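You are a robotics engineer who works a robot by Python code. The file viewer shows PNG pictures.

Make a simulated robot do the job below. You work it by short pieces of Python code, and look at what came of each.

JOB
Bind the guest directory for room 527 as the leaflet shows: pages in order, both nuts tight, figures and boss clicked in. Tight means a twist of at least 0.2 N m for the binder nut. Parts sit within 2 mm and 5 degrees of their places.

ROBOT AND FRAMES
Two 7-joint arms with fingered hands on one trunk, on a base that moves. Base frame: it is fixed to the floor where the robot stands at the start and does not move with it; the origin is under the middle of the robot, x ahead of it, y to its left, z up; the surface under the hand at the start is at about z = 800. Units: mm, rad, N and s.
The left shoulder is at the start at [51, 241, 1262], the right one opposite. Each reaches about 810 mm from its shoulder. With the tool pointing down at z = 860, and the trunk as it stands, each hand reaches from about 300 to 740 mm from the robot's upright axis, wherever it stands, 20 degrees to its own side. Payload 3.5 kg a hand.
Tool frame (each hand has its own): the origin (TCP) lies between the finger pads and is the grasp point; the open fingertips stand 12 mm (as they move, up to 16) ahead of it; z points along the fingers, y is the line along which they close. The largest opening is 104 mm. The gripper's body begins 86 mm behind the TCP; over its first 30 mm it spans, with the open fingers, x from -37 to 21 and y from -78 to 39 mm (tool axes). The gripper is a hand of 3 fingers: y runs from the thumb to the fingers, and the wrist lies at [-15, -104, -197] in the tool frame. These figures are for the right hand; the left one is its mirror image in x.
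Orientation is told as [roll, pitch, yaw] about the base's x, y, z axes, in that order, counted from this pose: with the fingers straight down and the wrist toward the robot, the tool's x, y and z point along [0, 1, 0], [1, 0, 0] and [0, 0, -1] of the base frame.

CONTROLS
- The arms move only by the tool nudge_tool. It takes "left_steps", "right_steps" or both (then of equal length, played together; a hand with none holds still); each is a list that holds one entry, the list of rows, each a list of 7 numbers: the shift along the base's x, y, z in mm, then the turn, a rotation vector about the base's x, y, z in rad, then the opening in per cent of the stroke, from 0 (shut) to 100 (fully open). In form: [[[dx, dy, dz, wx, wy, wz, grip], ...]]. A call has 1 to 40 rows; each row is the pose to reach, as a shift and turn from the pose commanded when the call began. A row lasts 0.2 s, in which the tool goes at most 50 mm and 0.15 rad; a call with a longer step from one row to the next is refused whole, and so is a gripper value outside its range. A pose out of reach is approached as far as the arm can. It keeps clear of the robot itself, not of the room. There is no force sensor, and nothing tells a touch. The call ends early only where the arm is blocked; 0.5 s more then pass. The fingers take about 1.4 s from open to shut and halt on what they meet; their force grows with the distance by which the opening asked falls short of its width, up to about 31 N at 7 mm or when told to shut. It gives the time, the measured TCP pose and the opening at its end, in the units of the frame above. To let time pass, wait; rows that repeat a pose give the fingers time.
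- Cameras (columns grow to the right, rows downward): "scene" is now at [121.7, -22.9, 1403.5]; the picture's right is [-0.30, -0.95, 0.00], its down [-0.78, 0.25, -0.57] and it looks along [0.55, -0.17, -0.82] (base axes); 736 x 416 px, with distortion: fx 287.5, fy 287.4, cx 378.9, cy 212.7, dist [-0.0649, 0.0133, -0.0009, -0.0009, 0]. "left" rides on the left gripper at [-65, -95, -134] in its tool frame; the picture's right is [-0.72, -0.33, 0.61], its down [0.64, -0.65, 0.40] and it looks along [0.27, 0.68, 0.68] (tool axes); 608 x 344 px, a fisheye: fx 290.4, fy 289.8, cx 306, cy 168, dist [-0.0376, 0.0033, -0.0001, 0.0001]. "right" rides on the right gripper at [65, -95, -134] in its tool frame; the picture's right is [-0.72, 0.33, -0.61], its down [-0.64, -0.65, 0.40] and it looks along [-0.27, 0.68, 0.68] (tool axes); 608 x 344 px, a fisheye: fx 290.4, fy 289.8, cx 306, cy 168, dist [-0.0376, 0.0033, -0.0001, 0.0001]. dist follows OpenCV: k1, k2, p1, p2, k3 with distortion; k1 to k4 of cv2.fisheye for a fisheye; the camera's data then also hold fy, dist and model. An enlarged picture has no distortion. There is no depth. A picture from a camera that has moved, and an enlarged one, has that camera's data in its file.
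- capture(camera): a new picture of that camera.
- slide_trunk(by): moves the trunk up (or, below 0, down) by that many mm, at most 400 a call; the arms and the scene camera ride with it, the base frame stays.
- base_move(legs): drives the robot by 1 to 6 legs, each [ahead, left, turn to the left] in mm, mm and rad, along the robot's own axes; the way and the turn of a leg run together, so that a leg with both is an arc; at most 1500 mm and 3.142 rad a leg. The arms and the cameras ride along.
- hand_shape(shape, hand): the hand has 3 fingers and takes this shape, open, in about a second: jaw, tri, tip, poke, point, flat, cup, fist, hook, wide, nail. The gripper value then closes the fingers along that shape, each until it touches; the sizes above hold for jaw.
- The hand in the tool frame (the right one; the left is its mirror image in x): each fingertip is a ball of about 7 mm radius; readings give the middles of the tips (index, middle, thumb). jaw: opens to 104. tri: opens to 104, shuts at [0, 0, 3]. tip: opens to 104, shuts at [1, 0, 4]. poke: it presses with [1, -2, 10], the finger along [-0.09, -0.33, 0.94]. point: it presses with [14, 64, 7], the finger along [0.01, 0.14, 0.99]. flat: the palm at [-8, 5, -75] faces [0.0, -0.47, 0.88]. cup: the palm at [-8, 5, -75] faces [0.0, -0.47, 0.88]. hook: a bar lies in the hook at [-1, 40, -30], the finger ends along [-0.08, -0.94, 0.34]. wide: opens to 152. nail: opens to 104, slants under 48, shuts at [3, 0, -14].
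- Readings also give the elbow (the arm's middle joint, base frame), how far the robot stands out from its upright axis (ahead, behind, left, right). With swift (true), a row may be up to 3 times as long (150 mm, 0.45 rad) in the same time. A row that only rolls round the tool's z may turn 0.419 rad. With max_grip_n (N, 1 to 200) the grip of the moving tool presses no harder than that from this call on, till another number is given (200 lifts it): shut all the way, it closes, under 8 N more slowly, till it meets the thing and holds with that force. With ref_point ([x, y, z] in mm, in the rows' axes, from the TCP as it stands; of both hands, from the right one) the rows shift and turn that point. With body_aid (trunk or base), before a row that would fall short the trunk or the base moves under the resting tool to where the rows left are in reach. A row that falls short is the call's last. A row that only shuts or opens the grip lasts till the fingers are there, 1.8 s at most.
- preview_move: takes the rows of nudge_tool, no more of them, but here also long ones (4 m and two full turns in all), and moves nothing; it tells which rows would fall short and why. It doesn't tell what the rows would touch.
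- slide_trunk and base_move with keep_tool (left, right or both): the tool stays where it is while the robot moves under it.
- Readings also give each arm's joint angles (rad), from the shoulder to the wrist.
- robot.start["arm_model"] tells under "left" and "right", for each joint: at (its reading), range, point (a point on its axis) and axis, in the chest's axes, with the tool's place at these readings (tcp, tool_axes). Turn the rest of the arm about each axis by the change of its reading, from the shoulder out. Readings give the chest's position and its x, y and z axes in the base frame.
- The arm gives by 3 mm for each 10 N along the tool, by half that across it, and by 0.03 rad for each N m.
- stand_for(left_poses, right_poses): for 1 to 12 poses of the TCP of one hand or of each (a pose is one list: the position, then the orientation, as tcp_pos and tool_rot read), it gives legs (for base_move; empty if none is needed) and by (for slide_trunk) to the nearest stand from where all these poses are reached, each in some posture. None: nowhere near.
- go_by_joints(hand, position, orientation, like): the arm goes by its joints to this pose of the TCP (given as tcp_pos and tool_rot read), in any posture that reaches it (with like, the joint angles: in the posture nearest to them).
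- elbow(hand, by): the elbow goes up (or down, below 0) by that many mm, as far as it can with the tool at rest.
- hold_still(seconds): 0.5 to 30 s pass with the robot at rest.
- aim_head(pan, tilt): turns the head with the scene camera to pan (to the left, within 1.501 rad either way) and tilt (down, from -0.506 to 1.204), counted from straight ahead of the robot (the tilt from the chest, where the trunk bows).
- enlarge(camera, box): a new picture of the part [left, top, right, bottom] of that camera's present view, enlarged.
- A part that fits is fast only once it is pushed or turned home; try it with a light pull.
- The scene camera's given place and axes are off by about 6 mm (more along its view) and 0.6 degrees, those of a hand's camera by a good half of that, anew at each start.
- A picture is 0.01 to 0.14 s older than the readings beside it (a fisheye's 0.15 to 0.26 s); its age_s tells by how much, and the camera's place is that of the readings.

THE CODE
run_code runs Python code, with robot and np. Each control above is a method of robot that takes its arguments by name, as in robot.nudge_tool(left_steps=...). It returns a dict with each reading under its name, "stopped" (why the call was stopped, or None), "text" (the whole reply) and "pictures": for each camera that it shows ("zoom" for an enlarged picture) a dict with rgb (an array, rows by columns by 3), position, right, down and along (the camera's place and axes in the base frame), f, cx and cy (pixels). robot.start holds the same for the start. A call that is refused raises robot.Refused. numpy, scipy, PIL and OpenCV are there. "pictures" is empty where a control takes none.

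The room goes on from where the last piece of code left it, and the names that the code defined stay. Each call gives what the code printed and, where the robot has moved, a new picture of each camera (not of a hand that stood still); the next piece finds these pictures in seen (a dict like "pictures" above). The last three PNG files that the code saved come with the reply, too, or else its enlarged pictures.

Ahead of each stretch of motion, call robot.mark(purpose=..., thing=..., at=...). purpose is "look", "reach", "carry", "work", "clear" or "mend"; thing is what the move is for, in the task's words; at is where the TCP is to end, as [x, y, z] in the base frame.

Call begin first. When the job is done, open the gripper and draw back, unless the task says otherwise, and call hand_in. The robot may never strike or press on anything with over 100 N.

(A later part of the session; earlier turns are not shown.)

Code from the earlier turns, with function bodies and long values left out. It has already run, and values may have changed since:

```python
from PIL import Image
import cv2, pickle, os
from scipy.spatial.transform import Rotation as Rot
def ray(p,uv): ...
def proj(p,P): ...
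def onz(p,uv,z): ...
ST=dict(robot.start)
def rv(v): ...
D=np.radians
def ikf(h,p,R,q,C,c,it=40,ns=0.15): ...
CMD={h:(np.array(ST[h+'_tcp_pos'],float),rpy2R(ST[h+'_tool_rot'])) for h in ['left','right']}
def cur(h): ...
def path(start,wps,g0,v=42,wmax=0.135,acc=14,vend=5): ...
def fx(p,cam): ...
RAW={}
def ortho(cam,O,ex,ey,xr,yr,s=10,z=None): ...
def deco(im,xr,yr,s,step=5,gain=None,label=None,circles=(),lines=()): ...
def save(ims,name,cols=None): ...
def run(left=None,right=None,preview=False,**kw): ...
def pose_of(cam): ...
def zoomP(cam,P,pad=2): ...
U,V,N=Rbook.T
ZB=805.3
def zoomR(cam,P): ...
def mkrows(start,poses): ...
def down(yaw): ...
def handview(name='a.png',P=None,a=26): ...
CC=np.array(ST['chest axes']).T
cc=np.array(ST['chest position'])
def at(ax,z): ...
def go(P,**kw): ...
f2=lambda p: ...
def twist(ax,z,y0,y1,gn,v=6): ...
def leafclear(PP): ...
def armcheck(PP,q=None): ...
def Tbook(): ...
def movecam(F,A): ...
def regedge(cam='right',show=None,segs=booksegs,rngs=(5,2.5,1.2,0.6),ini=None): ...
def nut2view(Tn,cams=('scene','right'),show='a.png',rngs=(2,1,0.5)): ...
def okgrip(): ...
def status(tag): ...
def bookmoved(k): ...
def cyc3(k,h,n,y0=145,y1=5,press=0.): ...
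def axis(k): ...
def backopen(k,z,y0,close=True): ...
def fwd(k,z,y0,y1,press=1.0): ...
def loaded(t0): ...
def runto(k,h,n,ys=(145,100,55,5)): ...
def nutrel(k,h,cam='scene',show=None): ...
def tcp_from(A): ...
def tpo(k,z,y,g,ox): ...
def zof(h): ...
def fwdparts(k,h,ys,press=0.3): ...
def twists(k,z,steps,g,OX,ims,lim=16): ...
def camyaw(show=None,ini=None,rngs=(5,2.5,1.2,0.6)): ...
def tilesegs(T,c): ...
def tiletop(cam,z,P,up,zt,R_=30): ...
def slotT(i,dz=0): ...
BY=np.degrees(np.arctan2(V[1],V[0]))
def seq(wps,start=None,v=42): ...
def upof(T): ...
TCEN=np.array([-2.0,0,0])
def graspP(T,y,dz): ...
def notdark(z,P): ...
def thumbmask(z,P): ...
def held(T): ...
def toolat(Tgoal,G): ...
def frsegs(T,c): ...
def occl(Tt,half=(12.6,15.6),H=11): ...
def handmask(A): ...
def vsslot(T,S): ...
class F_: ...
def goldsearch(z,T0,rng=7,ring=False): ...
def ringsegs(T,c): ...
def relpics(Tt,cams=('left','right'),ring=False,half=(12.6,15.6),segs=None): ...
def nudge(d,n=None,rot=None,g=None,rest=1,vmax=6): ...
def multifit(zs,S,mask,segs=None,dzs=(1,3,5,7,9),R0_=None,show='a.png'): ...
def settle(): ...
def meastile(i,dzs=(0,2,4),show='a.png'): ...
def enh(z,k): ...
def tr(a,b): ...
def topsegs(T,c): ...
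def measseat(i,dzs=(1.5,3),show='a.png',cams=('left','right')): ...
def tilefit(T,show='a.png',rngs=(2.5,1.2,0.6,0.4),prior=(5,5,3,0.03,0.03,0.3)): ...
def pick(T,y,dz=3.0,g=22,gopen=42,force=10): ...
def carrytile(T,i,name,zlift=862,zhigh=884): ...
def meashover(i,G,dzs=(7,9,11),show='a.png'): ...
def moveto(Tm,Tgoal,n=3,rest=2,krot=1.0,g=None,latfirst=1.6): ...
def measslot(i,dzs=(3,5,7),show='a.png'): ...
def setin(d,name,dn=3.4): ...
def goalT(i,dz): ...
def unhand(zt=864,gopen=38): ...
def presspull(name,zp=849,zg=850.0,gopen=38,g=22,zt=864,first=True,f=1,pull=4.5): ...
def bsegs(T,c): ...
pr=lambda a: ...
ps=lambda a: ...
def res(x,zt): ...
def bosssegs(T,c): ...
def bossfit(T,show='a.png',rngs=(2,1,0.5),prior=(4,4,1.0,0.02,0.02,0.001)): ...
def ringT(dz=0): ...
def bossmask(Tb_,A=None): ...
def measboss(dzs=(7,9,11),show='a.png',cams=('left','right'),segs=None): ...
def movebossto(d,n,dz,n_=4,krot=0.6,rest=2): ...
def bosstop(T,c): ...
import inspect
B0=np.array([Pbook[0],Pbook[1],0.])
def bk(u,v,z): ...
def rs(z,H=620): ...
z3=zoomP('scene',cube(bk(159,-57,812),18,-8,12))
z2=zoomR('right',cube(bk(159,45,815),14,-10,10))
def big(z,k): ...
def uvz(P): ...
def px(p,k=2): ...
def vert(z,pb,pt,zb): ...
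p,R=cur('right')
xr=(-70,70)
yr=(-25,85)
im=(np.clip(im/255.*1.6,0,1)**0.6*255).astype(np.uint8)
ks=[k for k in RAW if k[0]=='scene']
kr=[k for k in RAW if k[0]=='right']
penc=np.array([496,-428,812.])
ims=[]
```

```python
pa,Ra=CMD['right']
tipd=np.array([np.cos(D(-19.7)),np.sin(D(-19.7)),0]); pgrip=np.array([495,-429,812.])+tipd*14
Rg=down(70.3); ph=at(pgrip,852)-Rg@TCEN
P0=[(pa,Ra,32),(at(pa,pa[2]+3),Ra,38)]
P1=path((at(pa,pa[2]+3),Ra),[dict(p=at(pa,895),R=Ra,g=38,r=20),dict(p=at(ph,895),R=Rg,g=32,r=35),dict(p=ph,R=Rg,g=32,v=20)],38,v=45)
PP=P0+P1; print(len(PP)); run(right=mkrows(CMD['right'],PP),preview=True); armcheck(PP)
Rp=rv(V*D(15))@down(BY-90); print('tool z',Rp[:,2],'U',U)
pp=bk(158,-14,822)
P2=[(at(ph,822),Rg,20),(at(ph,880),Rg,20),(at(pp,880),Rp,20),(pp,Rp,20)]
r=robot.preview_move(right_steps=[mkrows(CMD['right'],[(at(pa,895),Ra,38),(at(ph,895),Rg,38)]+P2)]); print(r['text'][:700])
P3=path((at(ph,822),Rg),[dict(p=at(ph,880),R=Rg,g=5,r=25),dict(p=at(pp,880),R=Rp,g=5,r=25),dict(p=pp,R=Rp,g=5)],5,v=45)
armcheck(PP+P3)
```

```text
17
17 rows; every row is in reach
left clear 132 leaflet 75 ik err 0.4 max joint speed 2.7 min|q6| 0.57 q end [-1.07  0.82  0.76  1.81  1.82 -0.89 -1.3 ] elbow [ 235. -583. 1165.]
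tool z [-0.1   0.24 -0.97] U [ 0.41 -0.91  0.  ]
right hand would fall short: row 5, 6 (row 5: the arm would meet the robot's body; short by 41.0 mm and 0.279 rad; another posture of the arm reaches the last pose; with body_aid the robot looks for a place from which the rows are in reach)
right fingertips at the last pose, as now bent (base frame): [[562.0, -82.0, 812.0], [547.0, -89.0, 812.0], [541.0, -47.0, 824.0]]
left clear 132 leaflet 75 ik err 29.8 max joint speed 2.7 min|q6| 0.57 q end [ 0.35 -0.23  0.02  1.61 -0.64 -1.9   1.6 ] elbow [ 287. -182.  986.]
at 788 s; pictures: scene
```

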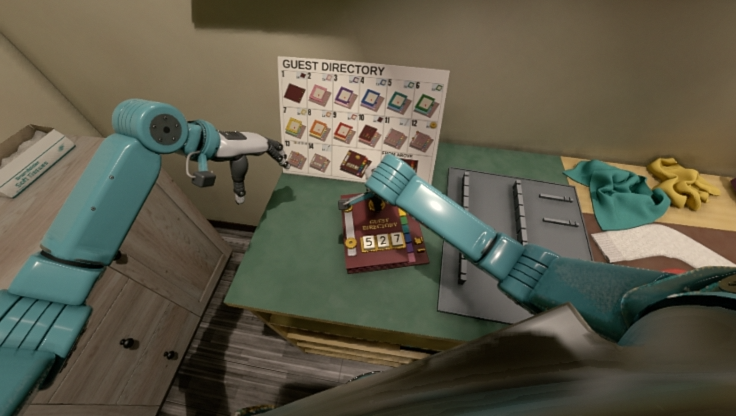

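```python
am=robot.start['arm_model']['right']; 
try: print([j['range'] for j in am['joints']])
except Exception as e: print(am)
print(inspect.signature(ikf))
def prev(PP,tag=''):
    r=robot.preview_move(right_steps=[mkrows(CMD['right'],PP)]); print(tag,r['text'].split('\n')[0][:260]); return r
head=[(at(pa,895),Ra,38),(at(ph,895),Rg,38),(at(ph,822),Rg,20),(at(ph,880),Rg,20)]
for lean in (0,8,15):
  for zt_ in (860,880):
    Rp=rv(V*D(lean))@down(BY-90)
    for name,mid in (('lin',[]),('early',[(at(ph*0.7+pp*0.3,zt_),down(-40),20)]),('late',[(at(ph*0.2+pp*0.8,zt_),down(30),20)])):
        r=prev(head[:3]+[(at(ph,zt_),Rg,20)]+mid+[(at(pp,zt_),Rp,20),(pp,Rp,20)],f'{lean} {zt_} {name}')
print(r.keys())
```

```text
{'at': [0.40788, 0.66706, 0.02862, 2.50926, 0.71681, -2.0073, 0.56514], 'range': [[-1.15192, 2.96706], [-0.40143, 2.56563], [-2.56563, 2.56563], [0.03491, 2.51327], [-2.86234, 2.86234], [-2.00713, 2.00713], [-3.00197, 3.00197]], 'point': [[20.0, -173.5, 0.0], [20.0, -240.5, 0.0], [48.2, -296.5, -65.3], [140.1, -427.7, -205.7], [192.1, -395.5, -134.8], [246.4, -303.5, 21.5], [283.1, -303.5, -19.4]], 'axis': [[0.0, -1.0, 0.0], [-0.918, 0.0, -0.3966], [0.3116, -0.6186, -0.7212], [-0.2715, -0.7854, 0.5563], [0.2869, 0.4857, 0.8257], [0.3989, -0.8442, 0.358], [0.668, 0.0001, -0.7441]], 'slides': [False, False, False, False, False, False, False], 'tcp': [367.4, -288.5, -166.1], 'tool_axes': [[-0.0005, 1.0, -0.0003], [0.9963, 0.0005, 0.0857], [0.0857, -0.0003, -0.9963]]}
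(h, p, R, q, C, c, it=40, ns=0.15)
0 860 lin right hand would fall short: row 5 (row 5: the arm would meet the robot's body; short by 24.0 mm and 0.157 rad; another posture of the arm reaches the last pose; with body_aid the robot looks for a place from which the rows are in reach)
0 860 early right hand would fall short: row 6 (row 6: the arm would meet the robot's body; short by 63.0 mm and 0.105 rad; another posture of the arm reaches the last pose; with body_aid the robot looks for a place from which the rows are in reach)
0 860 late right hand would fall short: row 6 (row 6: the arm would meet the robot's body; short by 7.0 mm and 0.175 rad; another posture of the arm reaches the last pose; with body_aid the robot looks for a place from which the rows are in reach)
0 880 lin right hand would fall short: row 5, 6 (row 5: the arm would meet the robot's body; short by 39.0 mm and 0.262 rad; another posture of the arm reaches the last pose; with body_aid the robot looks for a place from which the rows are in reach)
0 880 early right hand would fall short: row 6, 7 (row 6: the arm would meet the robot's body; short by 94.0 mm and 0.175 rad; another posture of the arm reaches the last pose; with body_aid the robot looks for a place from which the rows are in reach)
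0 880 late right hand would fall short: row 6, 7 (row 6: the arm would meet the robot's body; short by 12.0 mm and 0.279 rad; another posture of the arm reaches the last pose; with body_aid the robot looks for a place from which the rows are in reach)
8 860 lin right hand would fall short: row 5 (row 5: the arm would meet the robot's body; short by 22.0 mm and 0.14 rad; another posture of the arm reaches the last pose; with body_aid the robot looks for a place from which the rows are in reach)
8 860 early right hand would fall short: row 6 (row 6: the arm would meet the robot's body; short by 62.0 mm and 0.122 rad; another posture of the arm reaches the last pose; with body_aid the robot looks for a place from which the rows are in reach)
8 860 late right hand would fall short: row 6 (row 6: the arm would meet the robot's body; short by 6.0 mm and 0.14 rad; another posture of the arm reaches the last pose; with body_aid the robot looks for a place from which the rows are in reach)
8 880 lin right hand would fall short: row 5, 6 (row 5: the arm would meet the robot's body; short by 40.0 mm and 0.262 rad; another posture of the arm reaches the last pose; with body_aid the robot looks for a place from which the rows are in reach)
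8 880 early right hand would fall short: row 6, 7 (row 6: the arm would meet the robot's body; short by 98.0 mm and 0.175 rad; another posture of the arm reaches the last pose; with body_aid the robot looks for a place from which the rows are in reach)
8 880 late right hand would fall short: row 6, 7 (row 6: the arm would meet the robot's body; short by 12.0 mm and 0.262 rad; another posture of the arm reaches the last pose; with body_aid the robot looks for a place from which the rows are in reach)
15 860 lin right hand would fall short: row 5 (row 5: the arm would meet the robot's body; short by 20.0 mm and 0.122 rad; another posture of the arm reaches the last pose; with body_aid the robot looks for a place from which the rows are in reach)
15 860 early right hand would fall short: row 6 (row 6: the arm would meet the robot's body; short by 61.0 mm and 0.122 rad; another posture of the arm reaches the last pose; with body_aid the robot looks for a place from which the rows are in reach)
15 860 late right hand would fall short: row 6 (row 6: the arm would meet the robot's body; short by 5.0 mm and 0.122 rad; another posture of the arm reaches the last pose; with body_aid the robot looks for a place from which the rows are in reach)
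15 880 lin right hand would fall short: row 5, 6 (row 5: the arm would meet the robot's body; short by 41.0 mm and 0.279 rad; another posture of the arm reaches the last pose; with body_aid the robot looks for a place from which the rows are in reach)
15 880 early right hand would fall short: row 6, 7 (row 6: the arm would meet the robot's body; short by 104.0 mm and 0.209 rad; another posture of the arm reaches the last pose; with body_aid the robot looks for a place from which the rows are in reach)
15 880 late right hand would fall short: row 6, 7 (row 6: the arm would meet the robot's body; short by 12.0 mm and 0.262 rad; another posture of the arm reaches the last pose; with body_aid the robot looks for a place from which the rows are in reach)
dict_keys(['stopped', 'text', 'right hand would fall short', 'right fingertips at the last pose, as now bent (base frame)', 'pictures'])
at 788 s; pictures: scene
```

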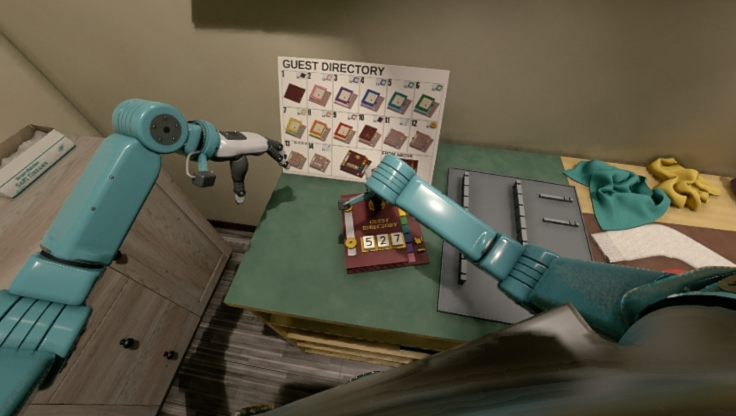

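```python
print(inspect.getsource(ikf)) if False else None
rng=np.random.default_rng(0); RG=np.array(am['range'])
def sols(p,R,n=60,c=None):
    out=[]
    for i in range(n):
        q=RG[:,0]+(RG[:,1]-RG[:,0])*rng.uniform(0.15,0.85,7)
        q2,e,m,P_=ikf('right',p,R,q,CC,cc if c is None else c,it=60,ns=0.0)
        if e<0.5: out.append((P_[3],q2,min((q2-RG[:,0]).min(),(RG[:,1]-q2).min())))
    return sorted(out,key=lambda x:x[0][2])
for lean,zq in ((15,822),(15,875),(25,875)):
    S_=sols(at(pp,zq),rv(V*D(lean))@down(BY-90)); print('lean',lean,'z',zq,len(S_))
    for e_,q_,m_ in S_[::max(len(S_)//8,1)]: print('  ',e_.round(0),q_.round(2),round(m_,2))
def rpyof(R): return [float(x) for x in Rot.from_matrix(R@down(0).T).as_euler('xyz')]
Rp=rv(V*D(15))@down(BY-90)
r=robot.stand_for(right_poses=[[*map(float,at(ph,822)),*rpyof(Rg)],[*map(float,at(pp,880)),*rpyof(Rp)],[*map(float,pp),*rpyof(Rp)]]); print(r['text'])
```

```text
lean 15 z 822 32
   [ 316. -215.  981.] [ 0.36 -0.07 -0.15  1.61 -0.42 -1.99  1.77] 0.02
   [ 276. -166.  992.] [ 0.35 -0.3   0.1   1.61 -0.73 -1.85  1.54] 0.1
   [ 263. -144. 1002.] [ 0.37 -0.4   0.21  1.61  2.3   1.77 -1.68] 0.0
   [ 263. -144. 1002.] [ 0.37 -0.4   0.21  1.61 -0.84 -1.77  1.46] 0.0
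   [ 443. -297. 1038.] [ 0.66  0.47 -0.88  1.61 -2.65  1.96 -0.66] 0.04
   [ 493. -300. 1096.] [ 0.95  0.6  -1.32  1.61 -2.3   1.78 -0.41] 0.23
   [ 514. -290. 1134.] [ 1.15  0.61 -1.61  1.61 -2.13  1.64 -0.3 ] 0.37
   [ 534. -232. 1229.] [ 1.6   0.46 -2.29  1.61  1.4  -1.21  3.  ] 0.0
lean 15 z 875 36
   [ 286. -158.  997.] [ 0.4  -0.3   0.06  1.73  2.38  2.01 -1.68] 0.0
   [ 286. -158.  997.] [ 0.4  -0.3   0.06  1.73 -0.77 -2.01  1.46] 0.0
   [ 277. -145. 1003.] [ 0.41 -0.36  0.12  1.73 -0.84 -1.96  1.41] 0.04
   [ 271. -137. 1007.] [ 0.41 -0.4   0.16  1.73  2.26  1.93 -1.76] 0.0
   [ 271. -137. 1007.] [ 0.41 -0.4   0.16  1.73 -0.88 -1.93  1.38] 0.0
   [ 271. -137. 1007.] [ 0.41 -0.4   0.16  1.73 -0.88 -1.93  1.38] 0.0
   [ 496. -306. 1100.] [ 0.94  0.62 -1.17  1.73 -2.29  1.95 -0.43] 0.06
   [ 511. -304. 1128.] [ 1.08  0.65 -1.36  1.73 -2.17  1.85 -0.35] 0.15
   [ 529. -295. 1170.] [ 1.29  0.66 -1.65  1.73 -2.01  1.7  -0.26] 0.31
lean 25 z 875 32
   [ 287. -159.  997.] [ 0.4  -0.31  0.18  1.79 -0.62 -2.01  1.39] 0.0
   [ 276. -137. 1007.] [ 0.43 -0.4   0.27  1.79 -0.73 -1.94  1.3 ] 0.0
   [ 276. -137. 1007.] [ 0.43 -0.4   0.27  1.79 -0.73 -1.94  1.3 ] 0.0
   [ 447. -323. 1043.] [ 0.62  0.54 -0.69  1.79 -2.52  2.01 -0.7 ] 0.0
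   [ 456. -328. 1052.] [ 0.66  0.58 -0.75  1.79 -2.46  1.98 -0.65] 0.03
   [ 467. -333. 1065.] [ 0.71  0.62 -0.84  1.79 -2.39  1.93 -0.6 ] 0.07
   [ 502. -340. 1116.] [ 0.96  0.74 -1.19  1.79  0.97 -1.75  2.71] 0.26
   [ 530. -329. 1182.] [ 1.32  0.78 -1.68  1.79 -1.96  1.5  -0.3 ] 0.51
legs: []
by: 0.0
at 788 s; pictures: scene
```

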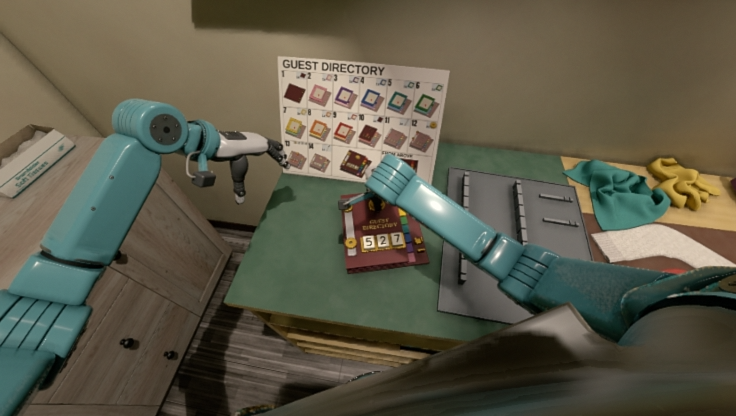

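```python
def prev(PP,tag=''):
    r=robot.preview_move(right_steps=[mkrows(CMD['right'],PP)]); t=r['text'].split('\n')[0]; print(tag,t.replace('right hand would fall short','SHORT').split('; another')[0][:150]); return r
Rp=rv(V*D(18))@down(BY-90)
base=[(at(ph,895),Rg,38),(at(ph,822),Rg,20),(at(ph,875),Rg,20),(at(pp,875),Rp,20),(pp,Rp,20)]
for dz in (40,80,120,160):
    prev([(at(pa,895),Ra,38)]+[(p_-[0,0,dz],R_,g_) for p_,R_,g_ in base],f'trunk +{dz}')
bc=np.array([62.6,-130.2,0])
for a in (0.2,0.4,0.6):
    Q=rv(np.array([0,0,a])); prev([(at(pa,895),Ra,38)]+[(bc+Q@(p_-bc),Q@R_,g_) for p_,R_,g_ in base],f'turn -{a}')
for name,mid in (('far',[(np.array([600,-300,875.]),down(40),20),(np.array([610,-140,875.]),rv(V*D(18))@down(-30),20)]),
                 ('far2',[(np.array([560,-300,875.]),down(70),20),(np.array([575,-110,875.]),rv(V*D(25))@down(30),20)]),
                 ('lean',[(np.array([540,-250,875.]),rv(V*D(30))@down(30),20),(np.array([560,-100,875.]),rv(V*D(30))@down(-40),20)])):
    prev([(at(pa,895),Ra,38)]+base[:3]+mid+base[3:],name)
Rg2=down(-109.7); prev([(at(pa,895),Ra,38),(at(ph,895),down(-30),38),(at(ph,822),Rg2,20),(at(ph,875),Rg2,20),(at((ph+pp)/2,875),down(0),20),(at(pp,875),rv(V*D(18))@down(BY+90),20)],'other way')
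```

```text
trunk +40 every row is in reach
trunk +80 every row is in reach
trunk +120 every row is in reach
trunk +160 every row is in reach
turn -0.2 every row is in reach
turn -0.4 every row is in reach
turn -0.6 SHORT: row 5 (row 5: the arm would meet the robot's body; short by 6.0 mm and 0.035 rad
far SHORT: row 7, 8 (row 7: the arm would meet the robot's body; short by 19.0 mm and 0.122 rad
far2 SHORT: row 7, 8 (row 7: the arm would meet the robot's body; short by 5.0 mm and 0.157 rad
lean every row is in reach
other way every row is in reach
at 788 s; pictures: scene
```

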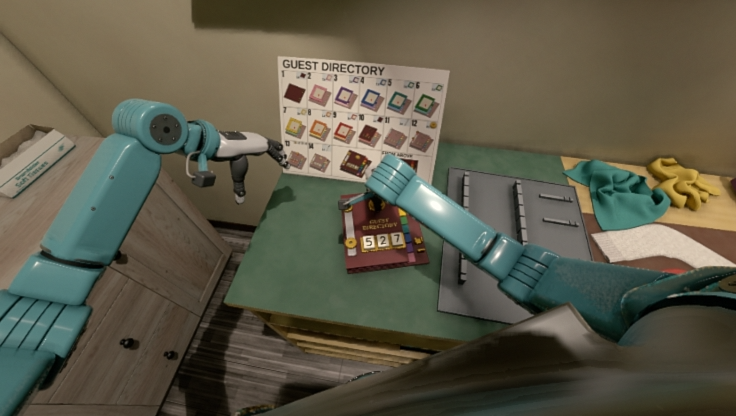

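```python
robot.mark(purpose='reach',thing='pen',at=[float(x) for x in at(ph,820)])
PP=P0+P1; go(PP+[PP[-1]]*2,max_grip_n=12)
pe=np.array([495,-429,812.])
z=zoomR('right',[pe+tipd*a+np.array([0,b,0]) for a in(-85,85) for b in (-25,25)])
Image.fromarray(enh(z,1.8)).save('a.png')
try: print(measboss(segs=bosstop))
except Exception as e: print('boss',e)
```

```text
right t 791.9 tcp [ 507.  -433.5  852.2] err [ 0.7  -0.45  0.2 ] mrad [-5. -1.  3.] w 33.9 q [-0.84  0.64  0.82  1.81  1.61 -1.15 -1.25] elb [215.1, -556.9, 1107.3] chestz 1264.4 stop None
left edgefit n [152] inl 0.96 med 0.061 ring seen at [0.51 0.29 0.06]
right edgefit n [153] inl 0.66 med 0.114 ring seen at [ 0.54 -0.64  0.5 ]
7 34 edgefit n [16, 42] inl 0.84 med 0.116 [ 1.51 -1.48  7.77]
9 25 edgefit n [14, 29] inl 0.7 med 0.077 [ 0.64 -2.11  9.1 ]
11 27 edgefit n [17, 33] inl 0.72 med 0.118 [ 0.56  0.59 11.93]
boss bottom vs ring (u,v,z) [ 1.32 -2.18  7.81] lean u,v [1.55 3.33]
(array([ 1.32, -2.18,  7.81]), array([0.03, 0.06, 1.  ]), (array([577.39,  39.25, 851.66]), array([[ 0.41,  0.91,  0.06],
       [-0.91,  0.41, -0.  ],
       [-0.03, -0.06,  1.  ]])))
at 792 s; pictures: scene, right, b.png, a.png
```

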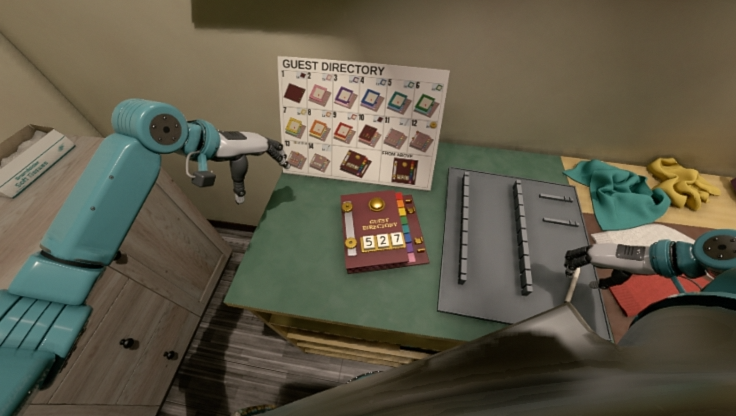

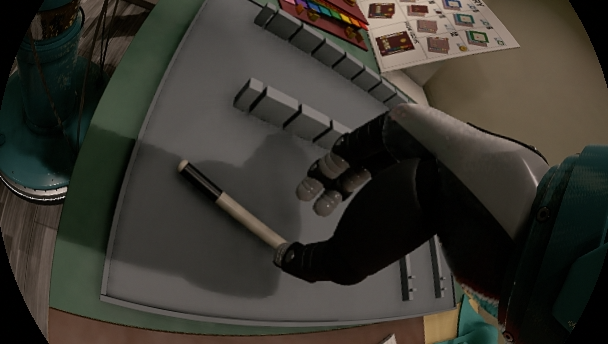

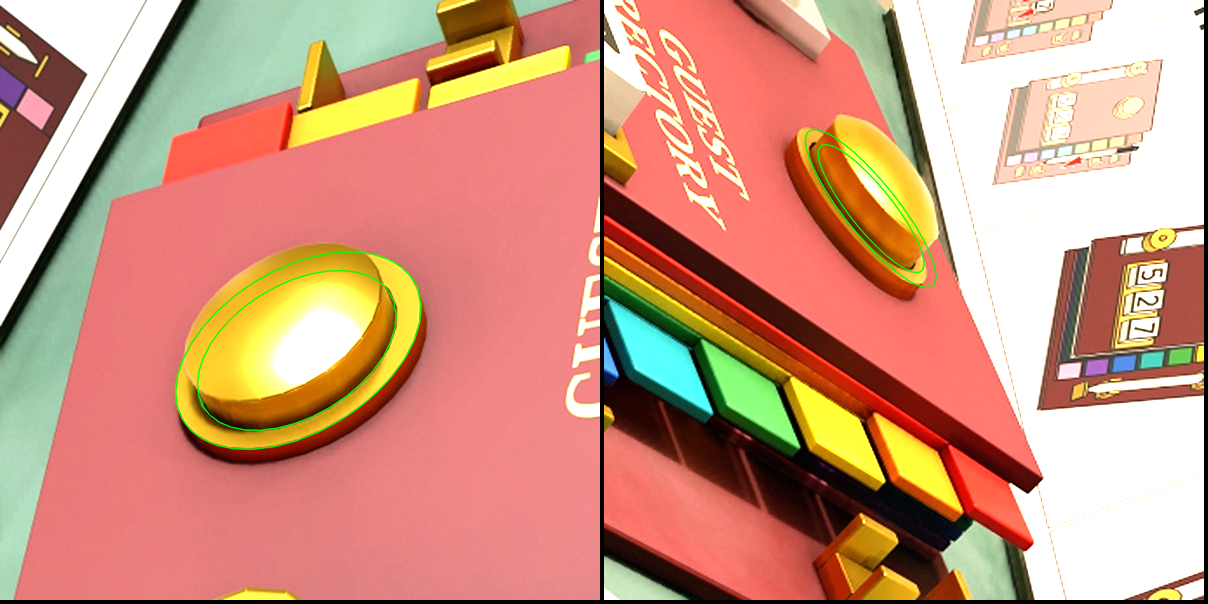

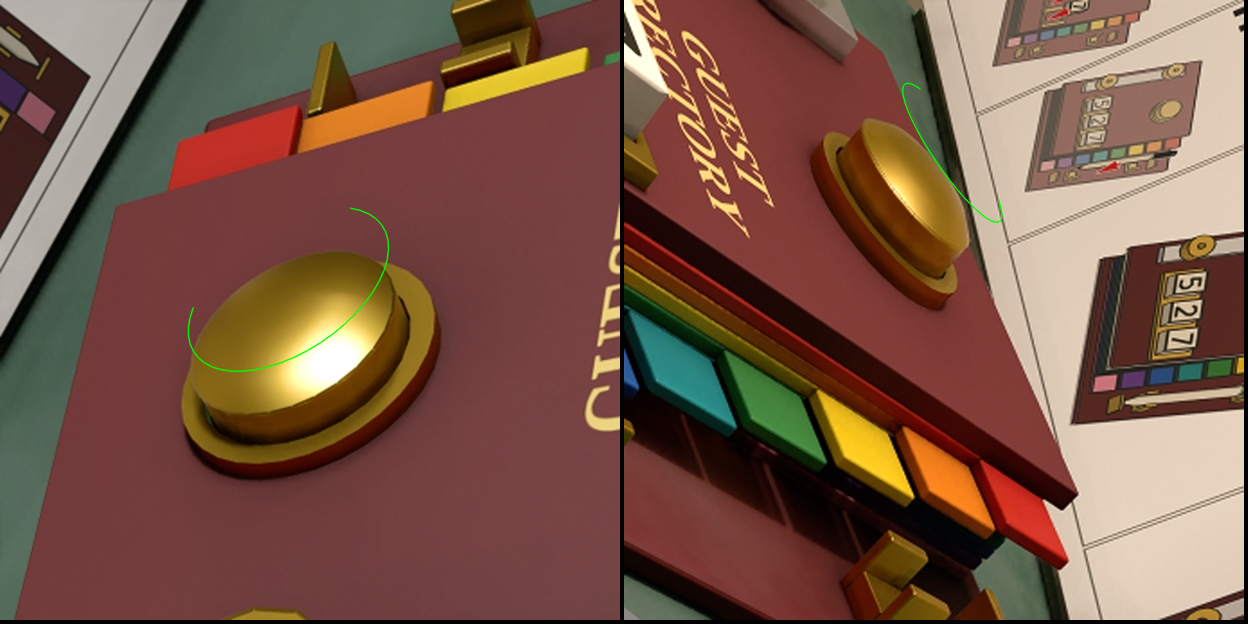

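```python
print(measboss((-1,0,1),segs=bosstop)[0])
zr=zoomR('right',[pe+tipd*a+np.array([0,b,0]) for a in(-75,20) for b in (-15,15)])
zs=zoomP('scene',[pe+tipd*a+np.array([0,b,0]) for a in(-75,75) for b in (-15,15)])
Image.fromarray(enh(zr,2)).save('c.png'); Image.fromarray(enh(zs,2)).save('b.png')
```

```text
left edgefit n [109] inl 0.97 med 0.005 ring seen at [0.56 0.27 0.05]
right edgefit n [113] inl 0.62 med 0.11 ring seen at [ 0.5  -1.24  0.65]
-1 71 edgefit n [64, 44] inl 0.81 med 0.062 [-0.26  0.35 -0.68]
0 71 edgefit n [63, 44] inl 0.8 med 0.067 [-0.27  0.35 -0.67]
1 81 edgefit n [63, 47] inl 0.89 med 0.064 [-0.08 -0.14 -0.07]
boss bottom vs ring (u,v,z) [-0.03 -0.19 -0.07] lean u,v [-0.31  0.28]
[-0.03 -0.19 -0.07]
at 792 s; pictures: a.png, c.png, b.png
```

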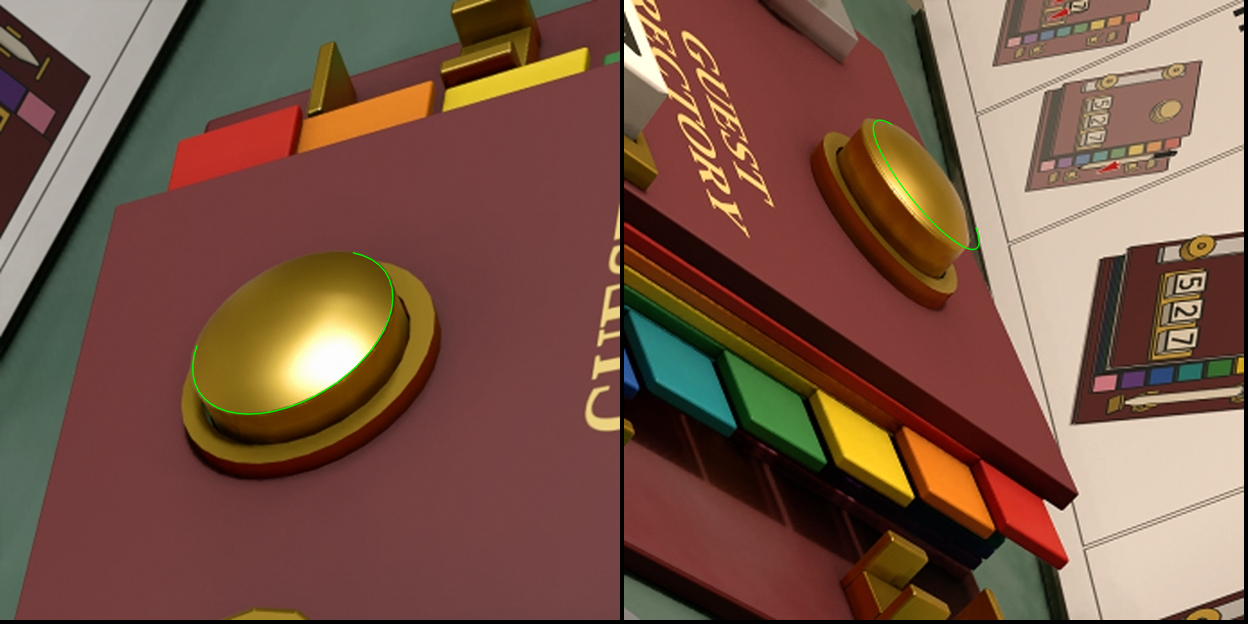

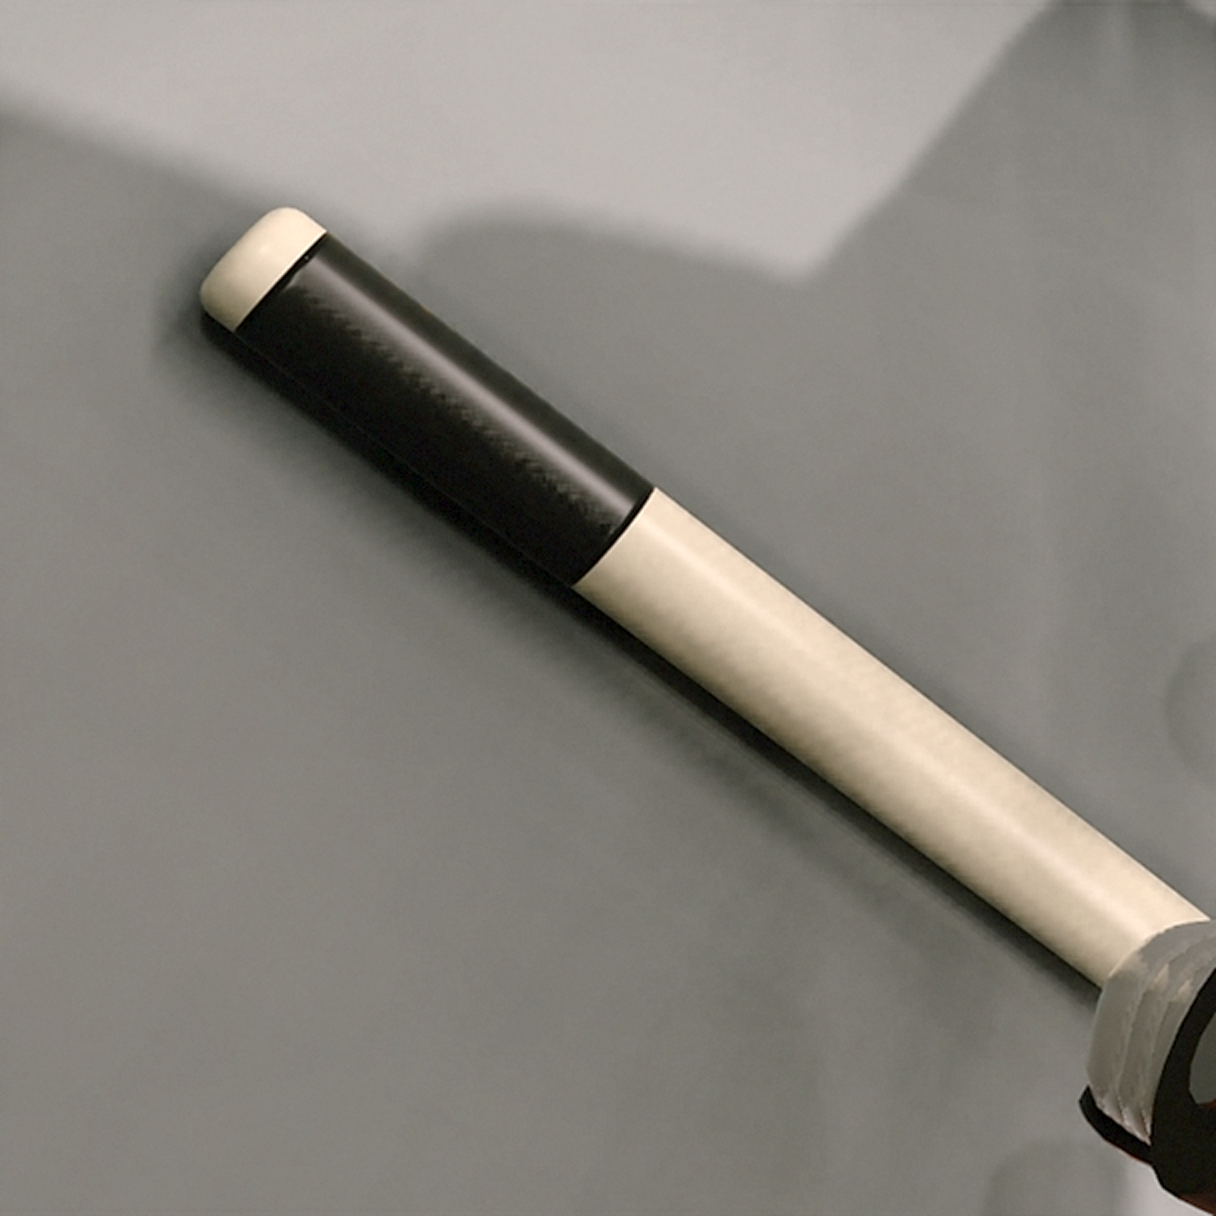

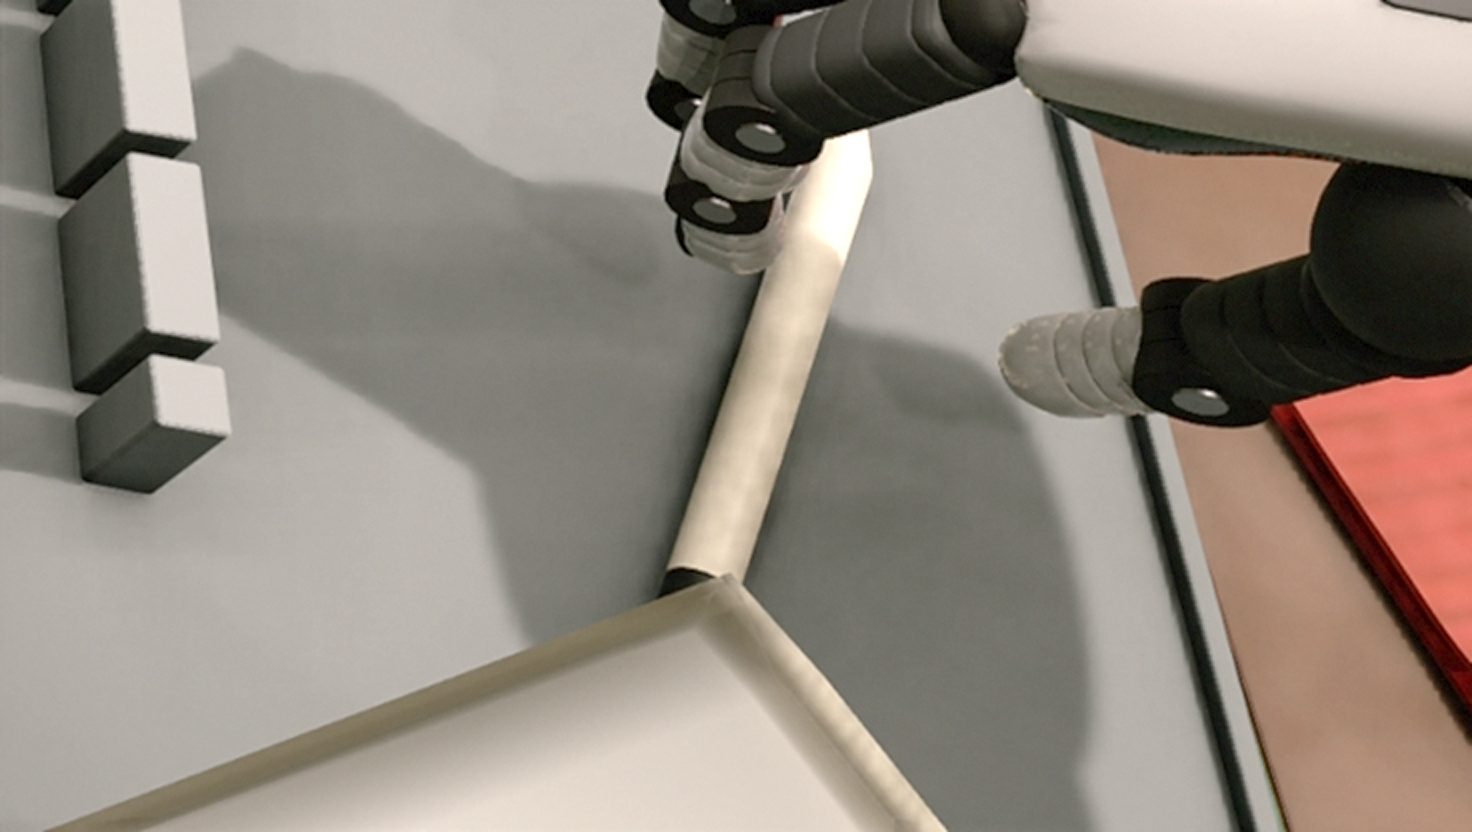

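```python
from scipy.optimize import least_squares
def cylfit(obs,p0,d0,r0=5.5,fixr=False,fixz=None,level=False):
    n0=np.cross([0,0,1.],d0); n0/=np.linalg.norm(n0); w0=np.cross(d0,n0)
    def mk(x): 
        d=d0+n0*x[2]+w0*(0 if level else x[3]); d/=np.linalg.norm(d); p=p0+n0*x[0]+w0*x[1]
        return p,d,(r0 if fixr else x[4])
    def res(x):
        p,d,r=mk(x); out=[]
        for z,uv,sg in obs:
            o,dd=ray(z,uv); n=np.cross(dd,d); n/=np.linalg.norm(n,axis=1)[:,None]; s=n@(p-o); out+=list(np.abs(s)-r) if sg==0 else list(s*sg-r)
        if fixz is not None: out.append((p[2]-fixz)*10)
        return np.r_[out,x*1e-4]
    s=least_squares(res,[0,0,0,0,r0]); p,d,r=mk(s.x); return p,d,r,np.abs(s.fun[:-5]).max()
def sgn(z,uv,p0,d0,other):
    o,dd=ray(z,uv); o2,d2=ray(z,other); n=np.cross(dd[0],d0); return float(np.sign(n@d2.mean(0)))
def pair(z,a,b,p0,d0): return [(z,a,sgn(z,a,p0,d0,b)),(z,b,sgn(z,b,p0,d0,a))]
oR=pair(zr,px([(327,233),(655,488),(1205,920)]),px([(235,332),(573,586),(1108,985)]),pe,tipd)
oS=pair(zs,px([(672,568),(770,262)]),px([(745,568),(870,180)]),pe,tipd)
for tag,o,kw in (('both',oR+oS,{}),('both level',oR+oS,dict(level=True)),('right z812',oR,dict(level=True,fixz=812)),('scene z812',oS,dict(level=True,fixz=812)),('right z810',oR,dict(level=True,fixz=810))):
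    p_,d_,r_,e_=cylfit(o,pe,tipd,**kw); print(tag,p_.round(1),'dir',np.degrees(np.arctan2(d_[1],d_[0])).round(1),'slope',d_[2].round(3),'r',round(r_,2),'res',round(e_,2))
p_,d_,r_,e_=cylfit(oR+oS,pe,tipd,level=True)
def along(z,uv,p,d):
    o,dd=ray(z,uv); out=[]
    for v_ in dd: 
        s=np.linalg.lstsq(np.c_[d,-v_],o-p,rcond=None)[0]; out.append(s[0])
    return np.array(out)
print('cap far edge',along(zr,px([(327,233),(235,332)]),p_,d_),'cap near edge',along(zr,px([(655,488),(573,586)]),p_,d_),'scene cap',along(zs,px([(672,568)]),p_,d_),'cone start',along(zs,px([(872,175)]),p_,d_))
print('end',along(zr,px([(297,209),(200,300)]),p_,d_))
Fo=fx(RAW[('scene',192.2)],'scene'); uv=proj(Fo,[p_+d_*a for a in (60,65,70,75)]); print(uv, proj(Fo,[penc])[0].astype(int))
```

```text
both [ 494.4 -430.6  812.8] dir -19.4 slope 0.004 r 4.67 res 0.23
both level [ 494.4 -430.6  812.7] dir -19.4 slope 0.0 r 4.68 res 0.3
right z812 [ 494.6 -430.2  812. ] dir -19.3 slope 0.0 r 4.67 res 0.21
scene z812 [ 494.3 -430.9  812. ] dir -19.5 slope 0.0 r 4.71 res 0.17
right z810 [ 495.  -429.1  810. ] dir -19.3 slope 0.0 r 4.73 res 0.21
cap far edge [-65.42 -65.45] cap near edge [-34.95 -34.91] scene cap [-37.9] cone start [50.83]
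end [-68.1  -68.72]
[[579.63 269.55]
 [580.17 267.9 ]
 [580.7  266.27]
 [581.23 264.64]] [571 289]
at 792 s; pictures: none, as the robot has not moved
```

```python
penc=np.array([494.6,-430.2,812.]); tipd=np.array([np.cos(D(-19.35)),np.sin(D(-19.35)),0])
Rg=down(70.65); pg=at(penc+tipd*12,819.8)-(cur('right')[0]-CMD['right'][0])*[0.5,0.5,0]
P=seq([dict(p=at(pg,pg[2]+11),R=Rg,g=28,r=6),dict(p=pg,R=Rg,g=24,v=7)],v=14); P+=[(pg,Rg,20),(pg,Rg,14)]+[(pg,Rg,0)]*3
robot.mark(purpose='reach',thing='pen',at=[float(x) for x in pg])
go(P,max_grip_n=10); print(ST['right_fingertips'])
z=handview('a.png',a=40)
```

```text
right t 794.9 tcp [ 507.1 -433.9  820.3] err [1.53 0.05 0.5 ] mrad [-5. -1. -3.] w 9.5 q [-0.78  0.63  0.74  1.73  1.59 -1.11 -1.32] elb [216.2, -549.4, 1093.8] chestz 1264.4 stop None
[[6.3, 9.8, 3.0], [-10.7, 12.6, 2.6], [0.2, -10.0, 2.2]]
at 795 s; pictures: scene, right, a.png
```

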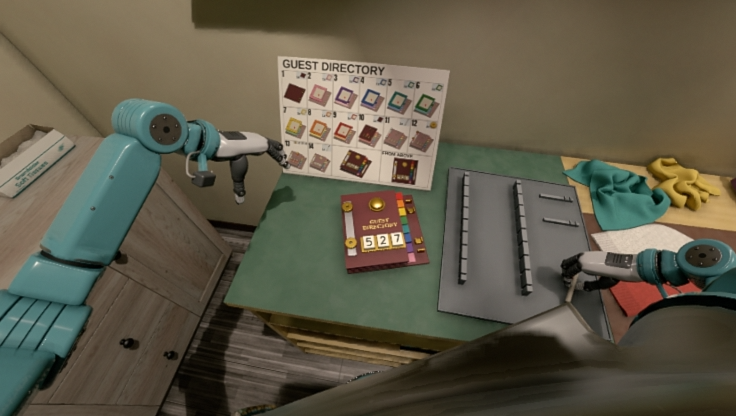

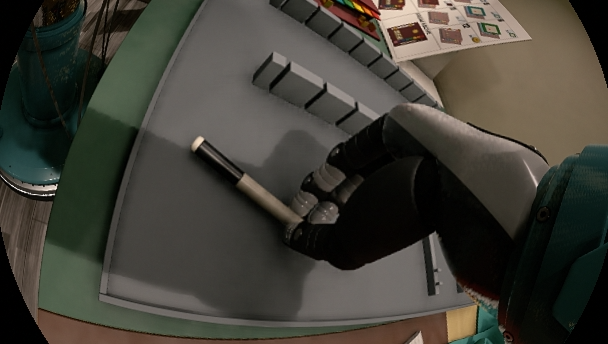

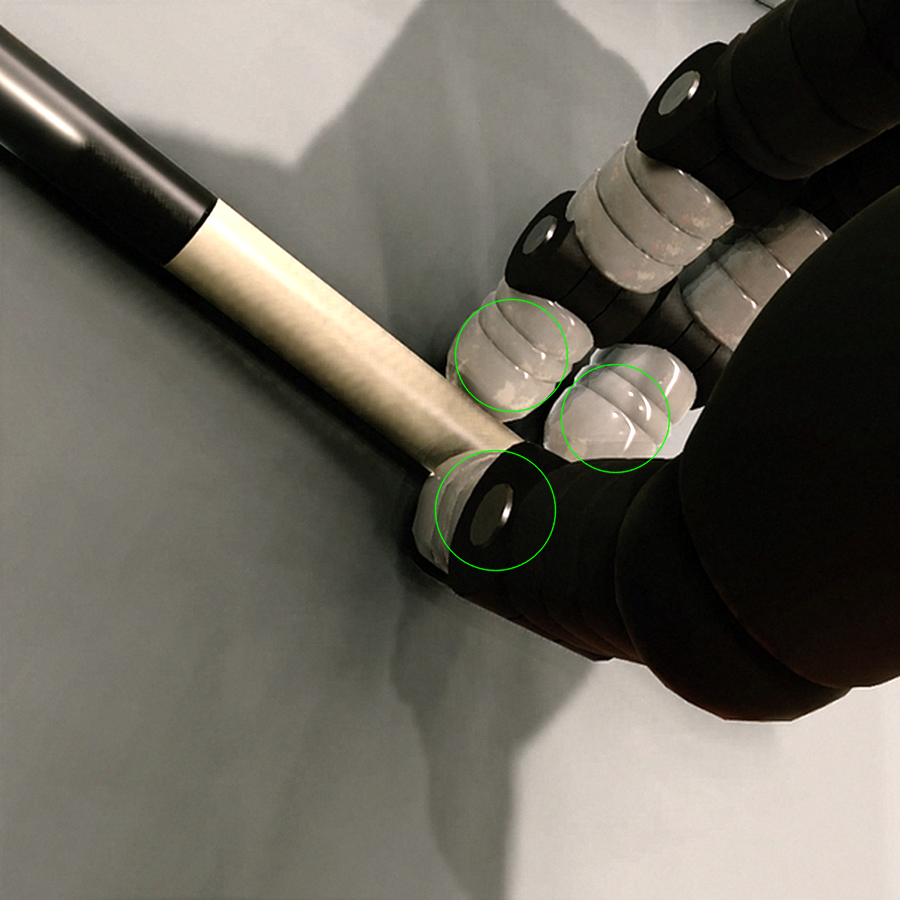

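```python
def edges(z,p,d,r,ss,rng=2.5,sign=None):
    """silhouette points of a light pen; returns two arrays of pixels"""
    g=cv2.GaussianBlur(z['rgb'].astype(np.float32).mean(2),(0,0),1.0); A=[];Bq=[]
    for s in ss:
        c=p+d*s; n=np.cross(d,c-z['position']); n/=np.linalg.norm(n)
        for sg,Lst in ((1,A),(-1,Bq)):
            t=np.arange(r-rng,r+rng,0.05); uv=proj(z,c+np.outer(t*sg,n)).astype(np.float32)
            if uv.min()<2 or uv[:,0].max()>g.shape[1]-3 or uv[:,1].max()>g.shape[0]-3: continue
            v=cv2.remap(g,uv[None,:,0],uv[None,:,1],cv2.INTER_LINEAR)[0]; dv=-np.gradient(np.log(v+12)); dv=np.convolve(dv,np.ones(5)/5,'same'); Lst.append(uv[dv[3:-3].argmax()+3])
    return np.array(A),np.array(Bq)
def drawpen(z,p,d,r,pts=(),H=620):
    k=H/z['rgb'].shape[0]; im=enh(z,k).copy()
    n=np.cross(d,p-z['position']); n/=np.linalg.norm(n)
    for sg in(1,-1):
        e=((proj(z,[p+d*-70+n*r*sg,p+d*52+n*r*sg,p+d*70])+.5)*k-.5)*16; cv2.polylines(im,[e.astype(np.int32)],False,(0,255,0),1,cv2.LINE_AA,4)
    for s in (-65.4,-35):
        e=((proj(z,[p+d*s+n*r*1.4,p+d*s-n*r*1.4])+.5)*k-.5)*16; cv2.polylines(im,[e.astype(np.int32)],False,(0,255,255),1,cv2.LINE_AA,4)
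    for q in pts:
        for u_ in q: cv2.circle(im,tuple(int(x) for x in (u_+.5)*k),2,(255,0,0),-1)
    return im
zr=zoomR('right',[penc+tipd*a+np.array([0,b,0]) for a in(-75,15) for b in (-12,12)])
zs=zoomP('scene',[penc+tipd*a+np.array([0,b,0]) for a in(-45,75) for b in (-15,15)])
Image.fromarray(drawpen(zr,penc,tipd,4.7,H=1000)).save('a.png'); Image.fromarray(drawpen(zs,penc,tipd,4.7,H=832)).save('b.png')
```

```text
at 795 s; pictures: a.png, b.png
```

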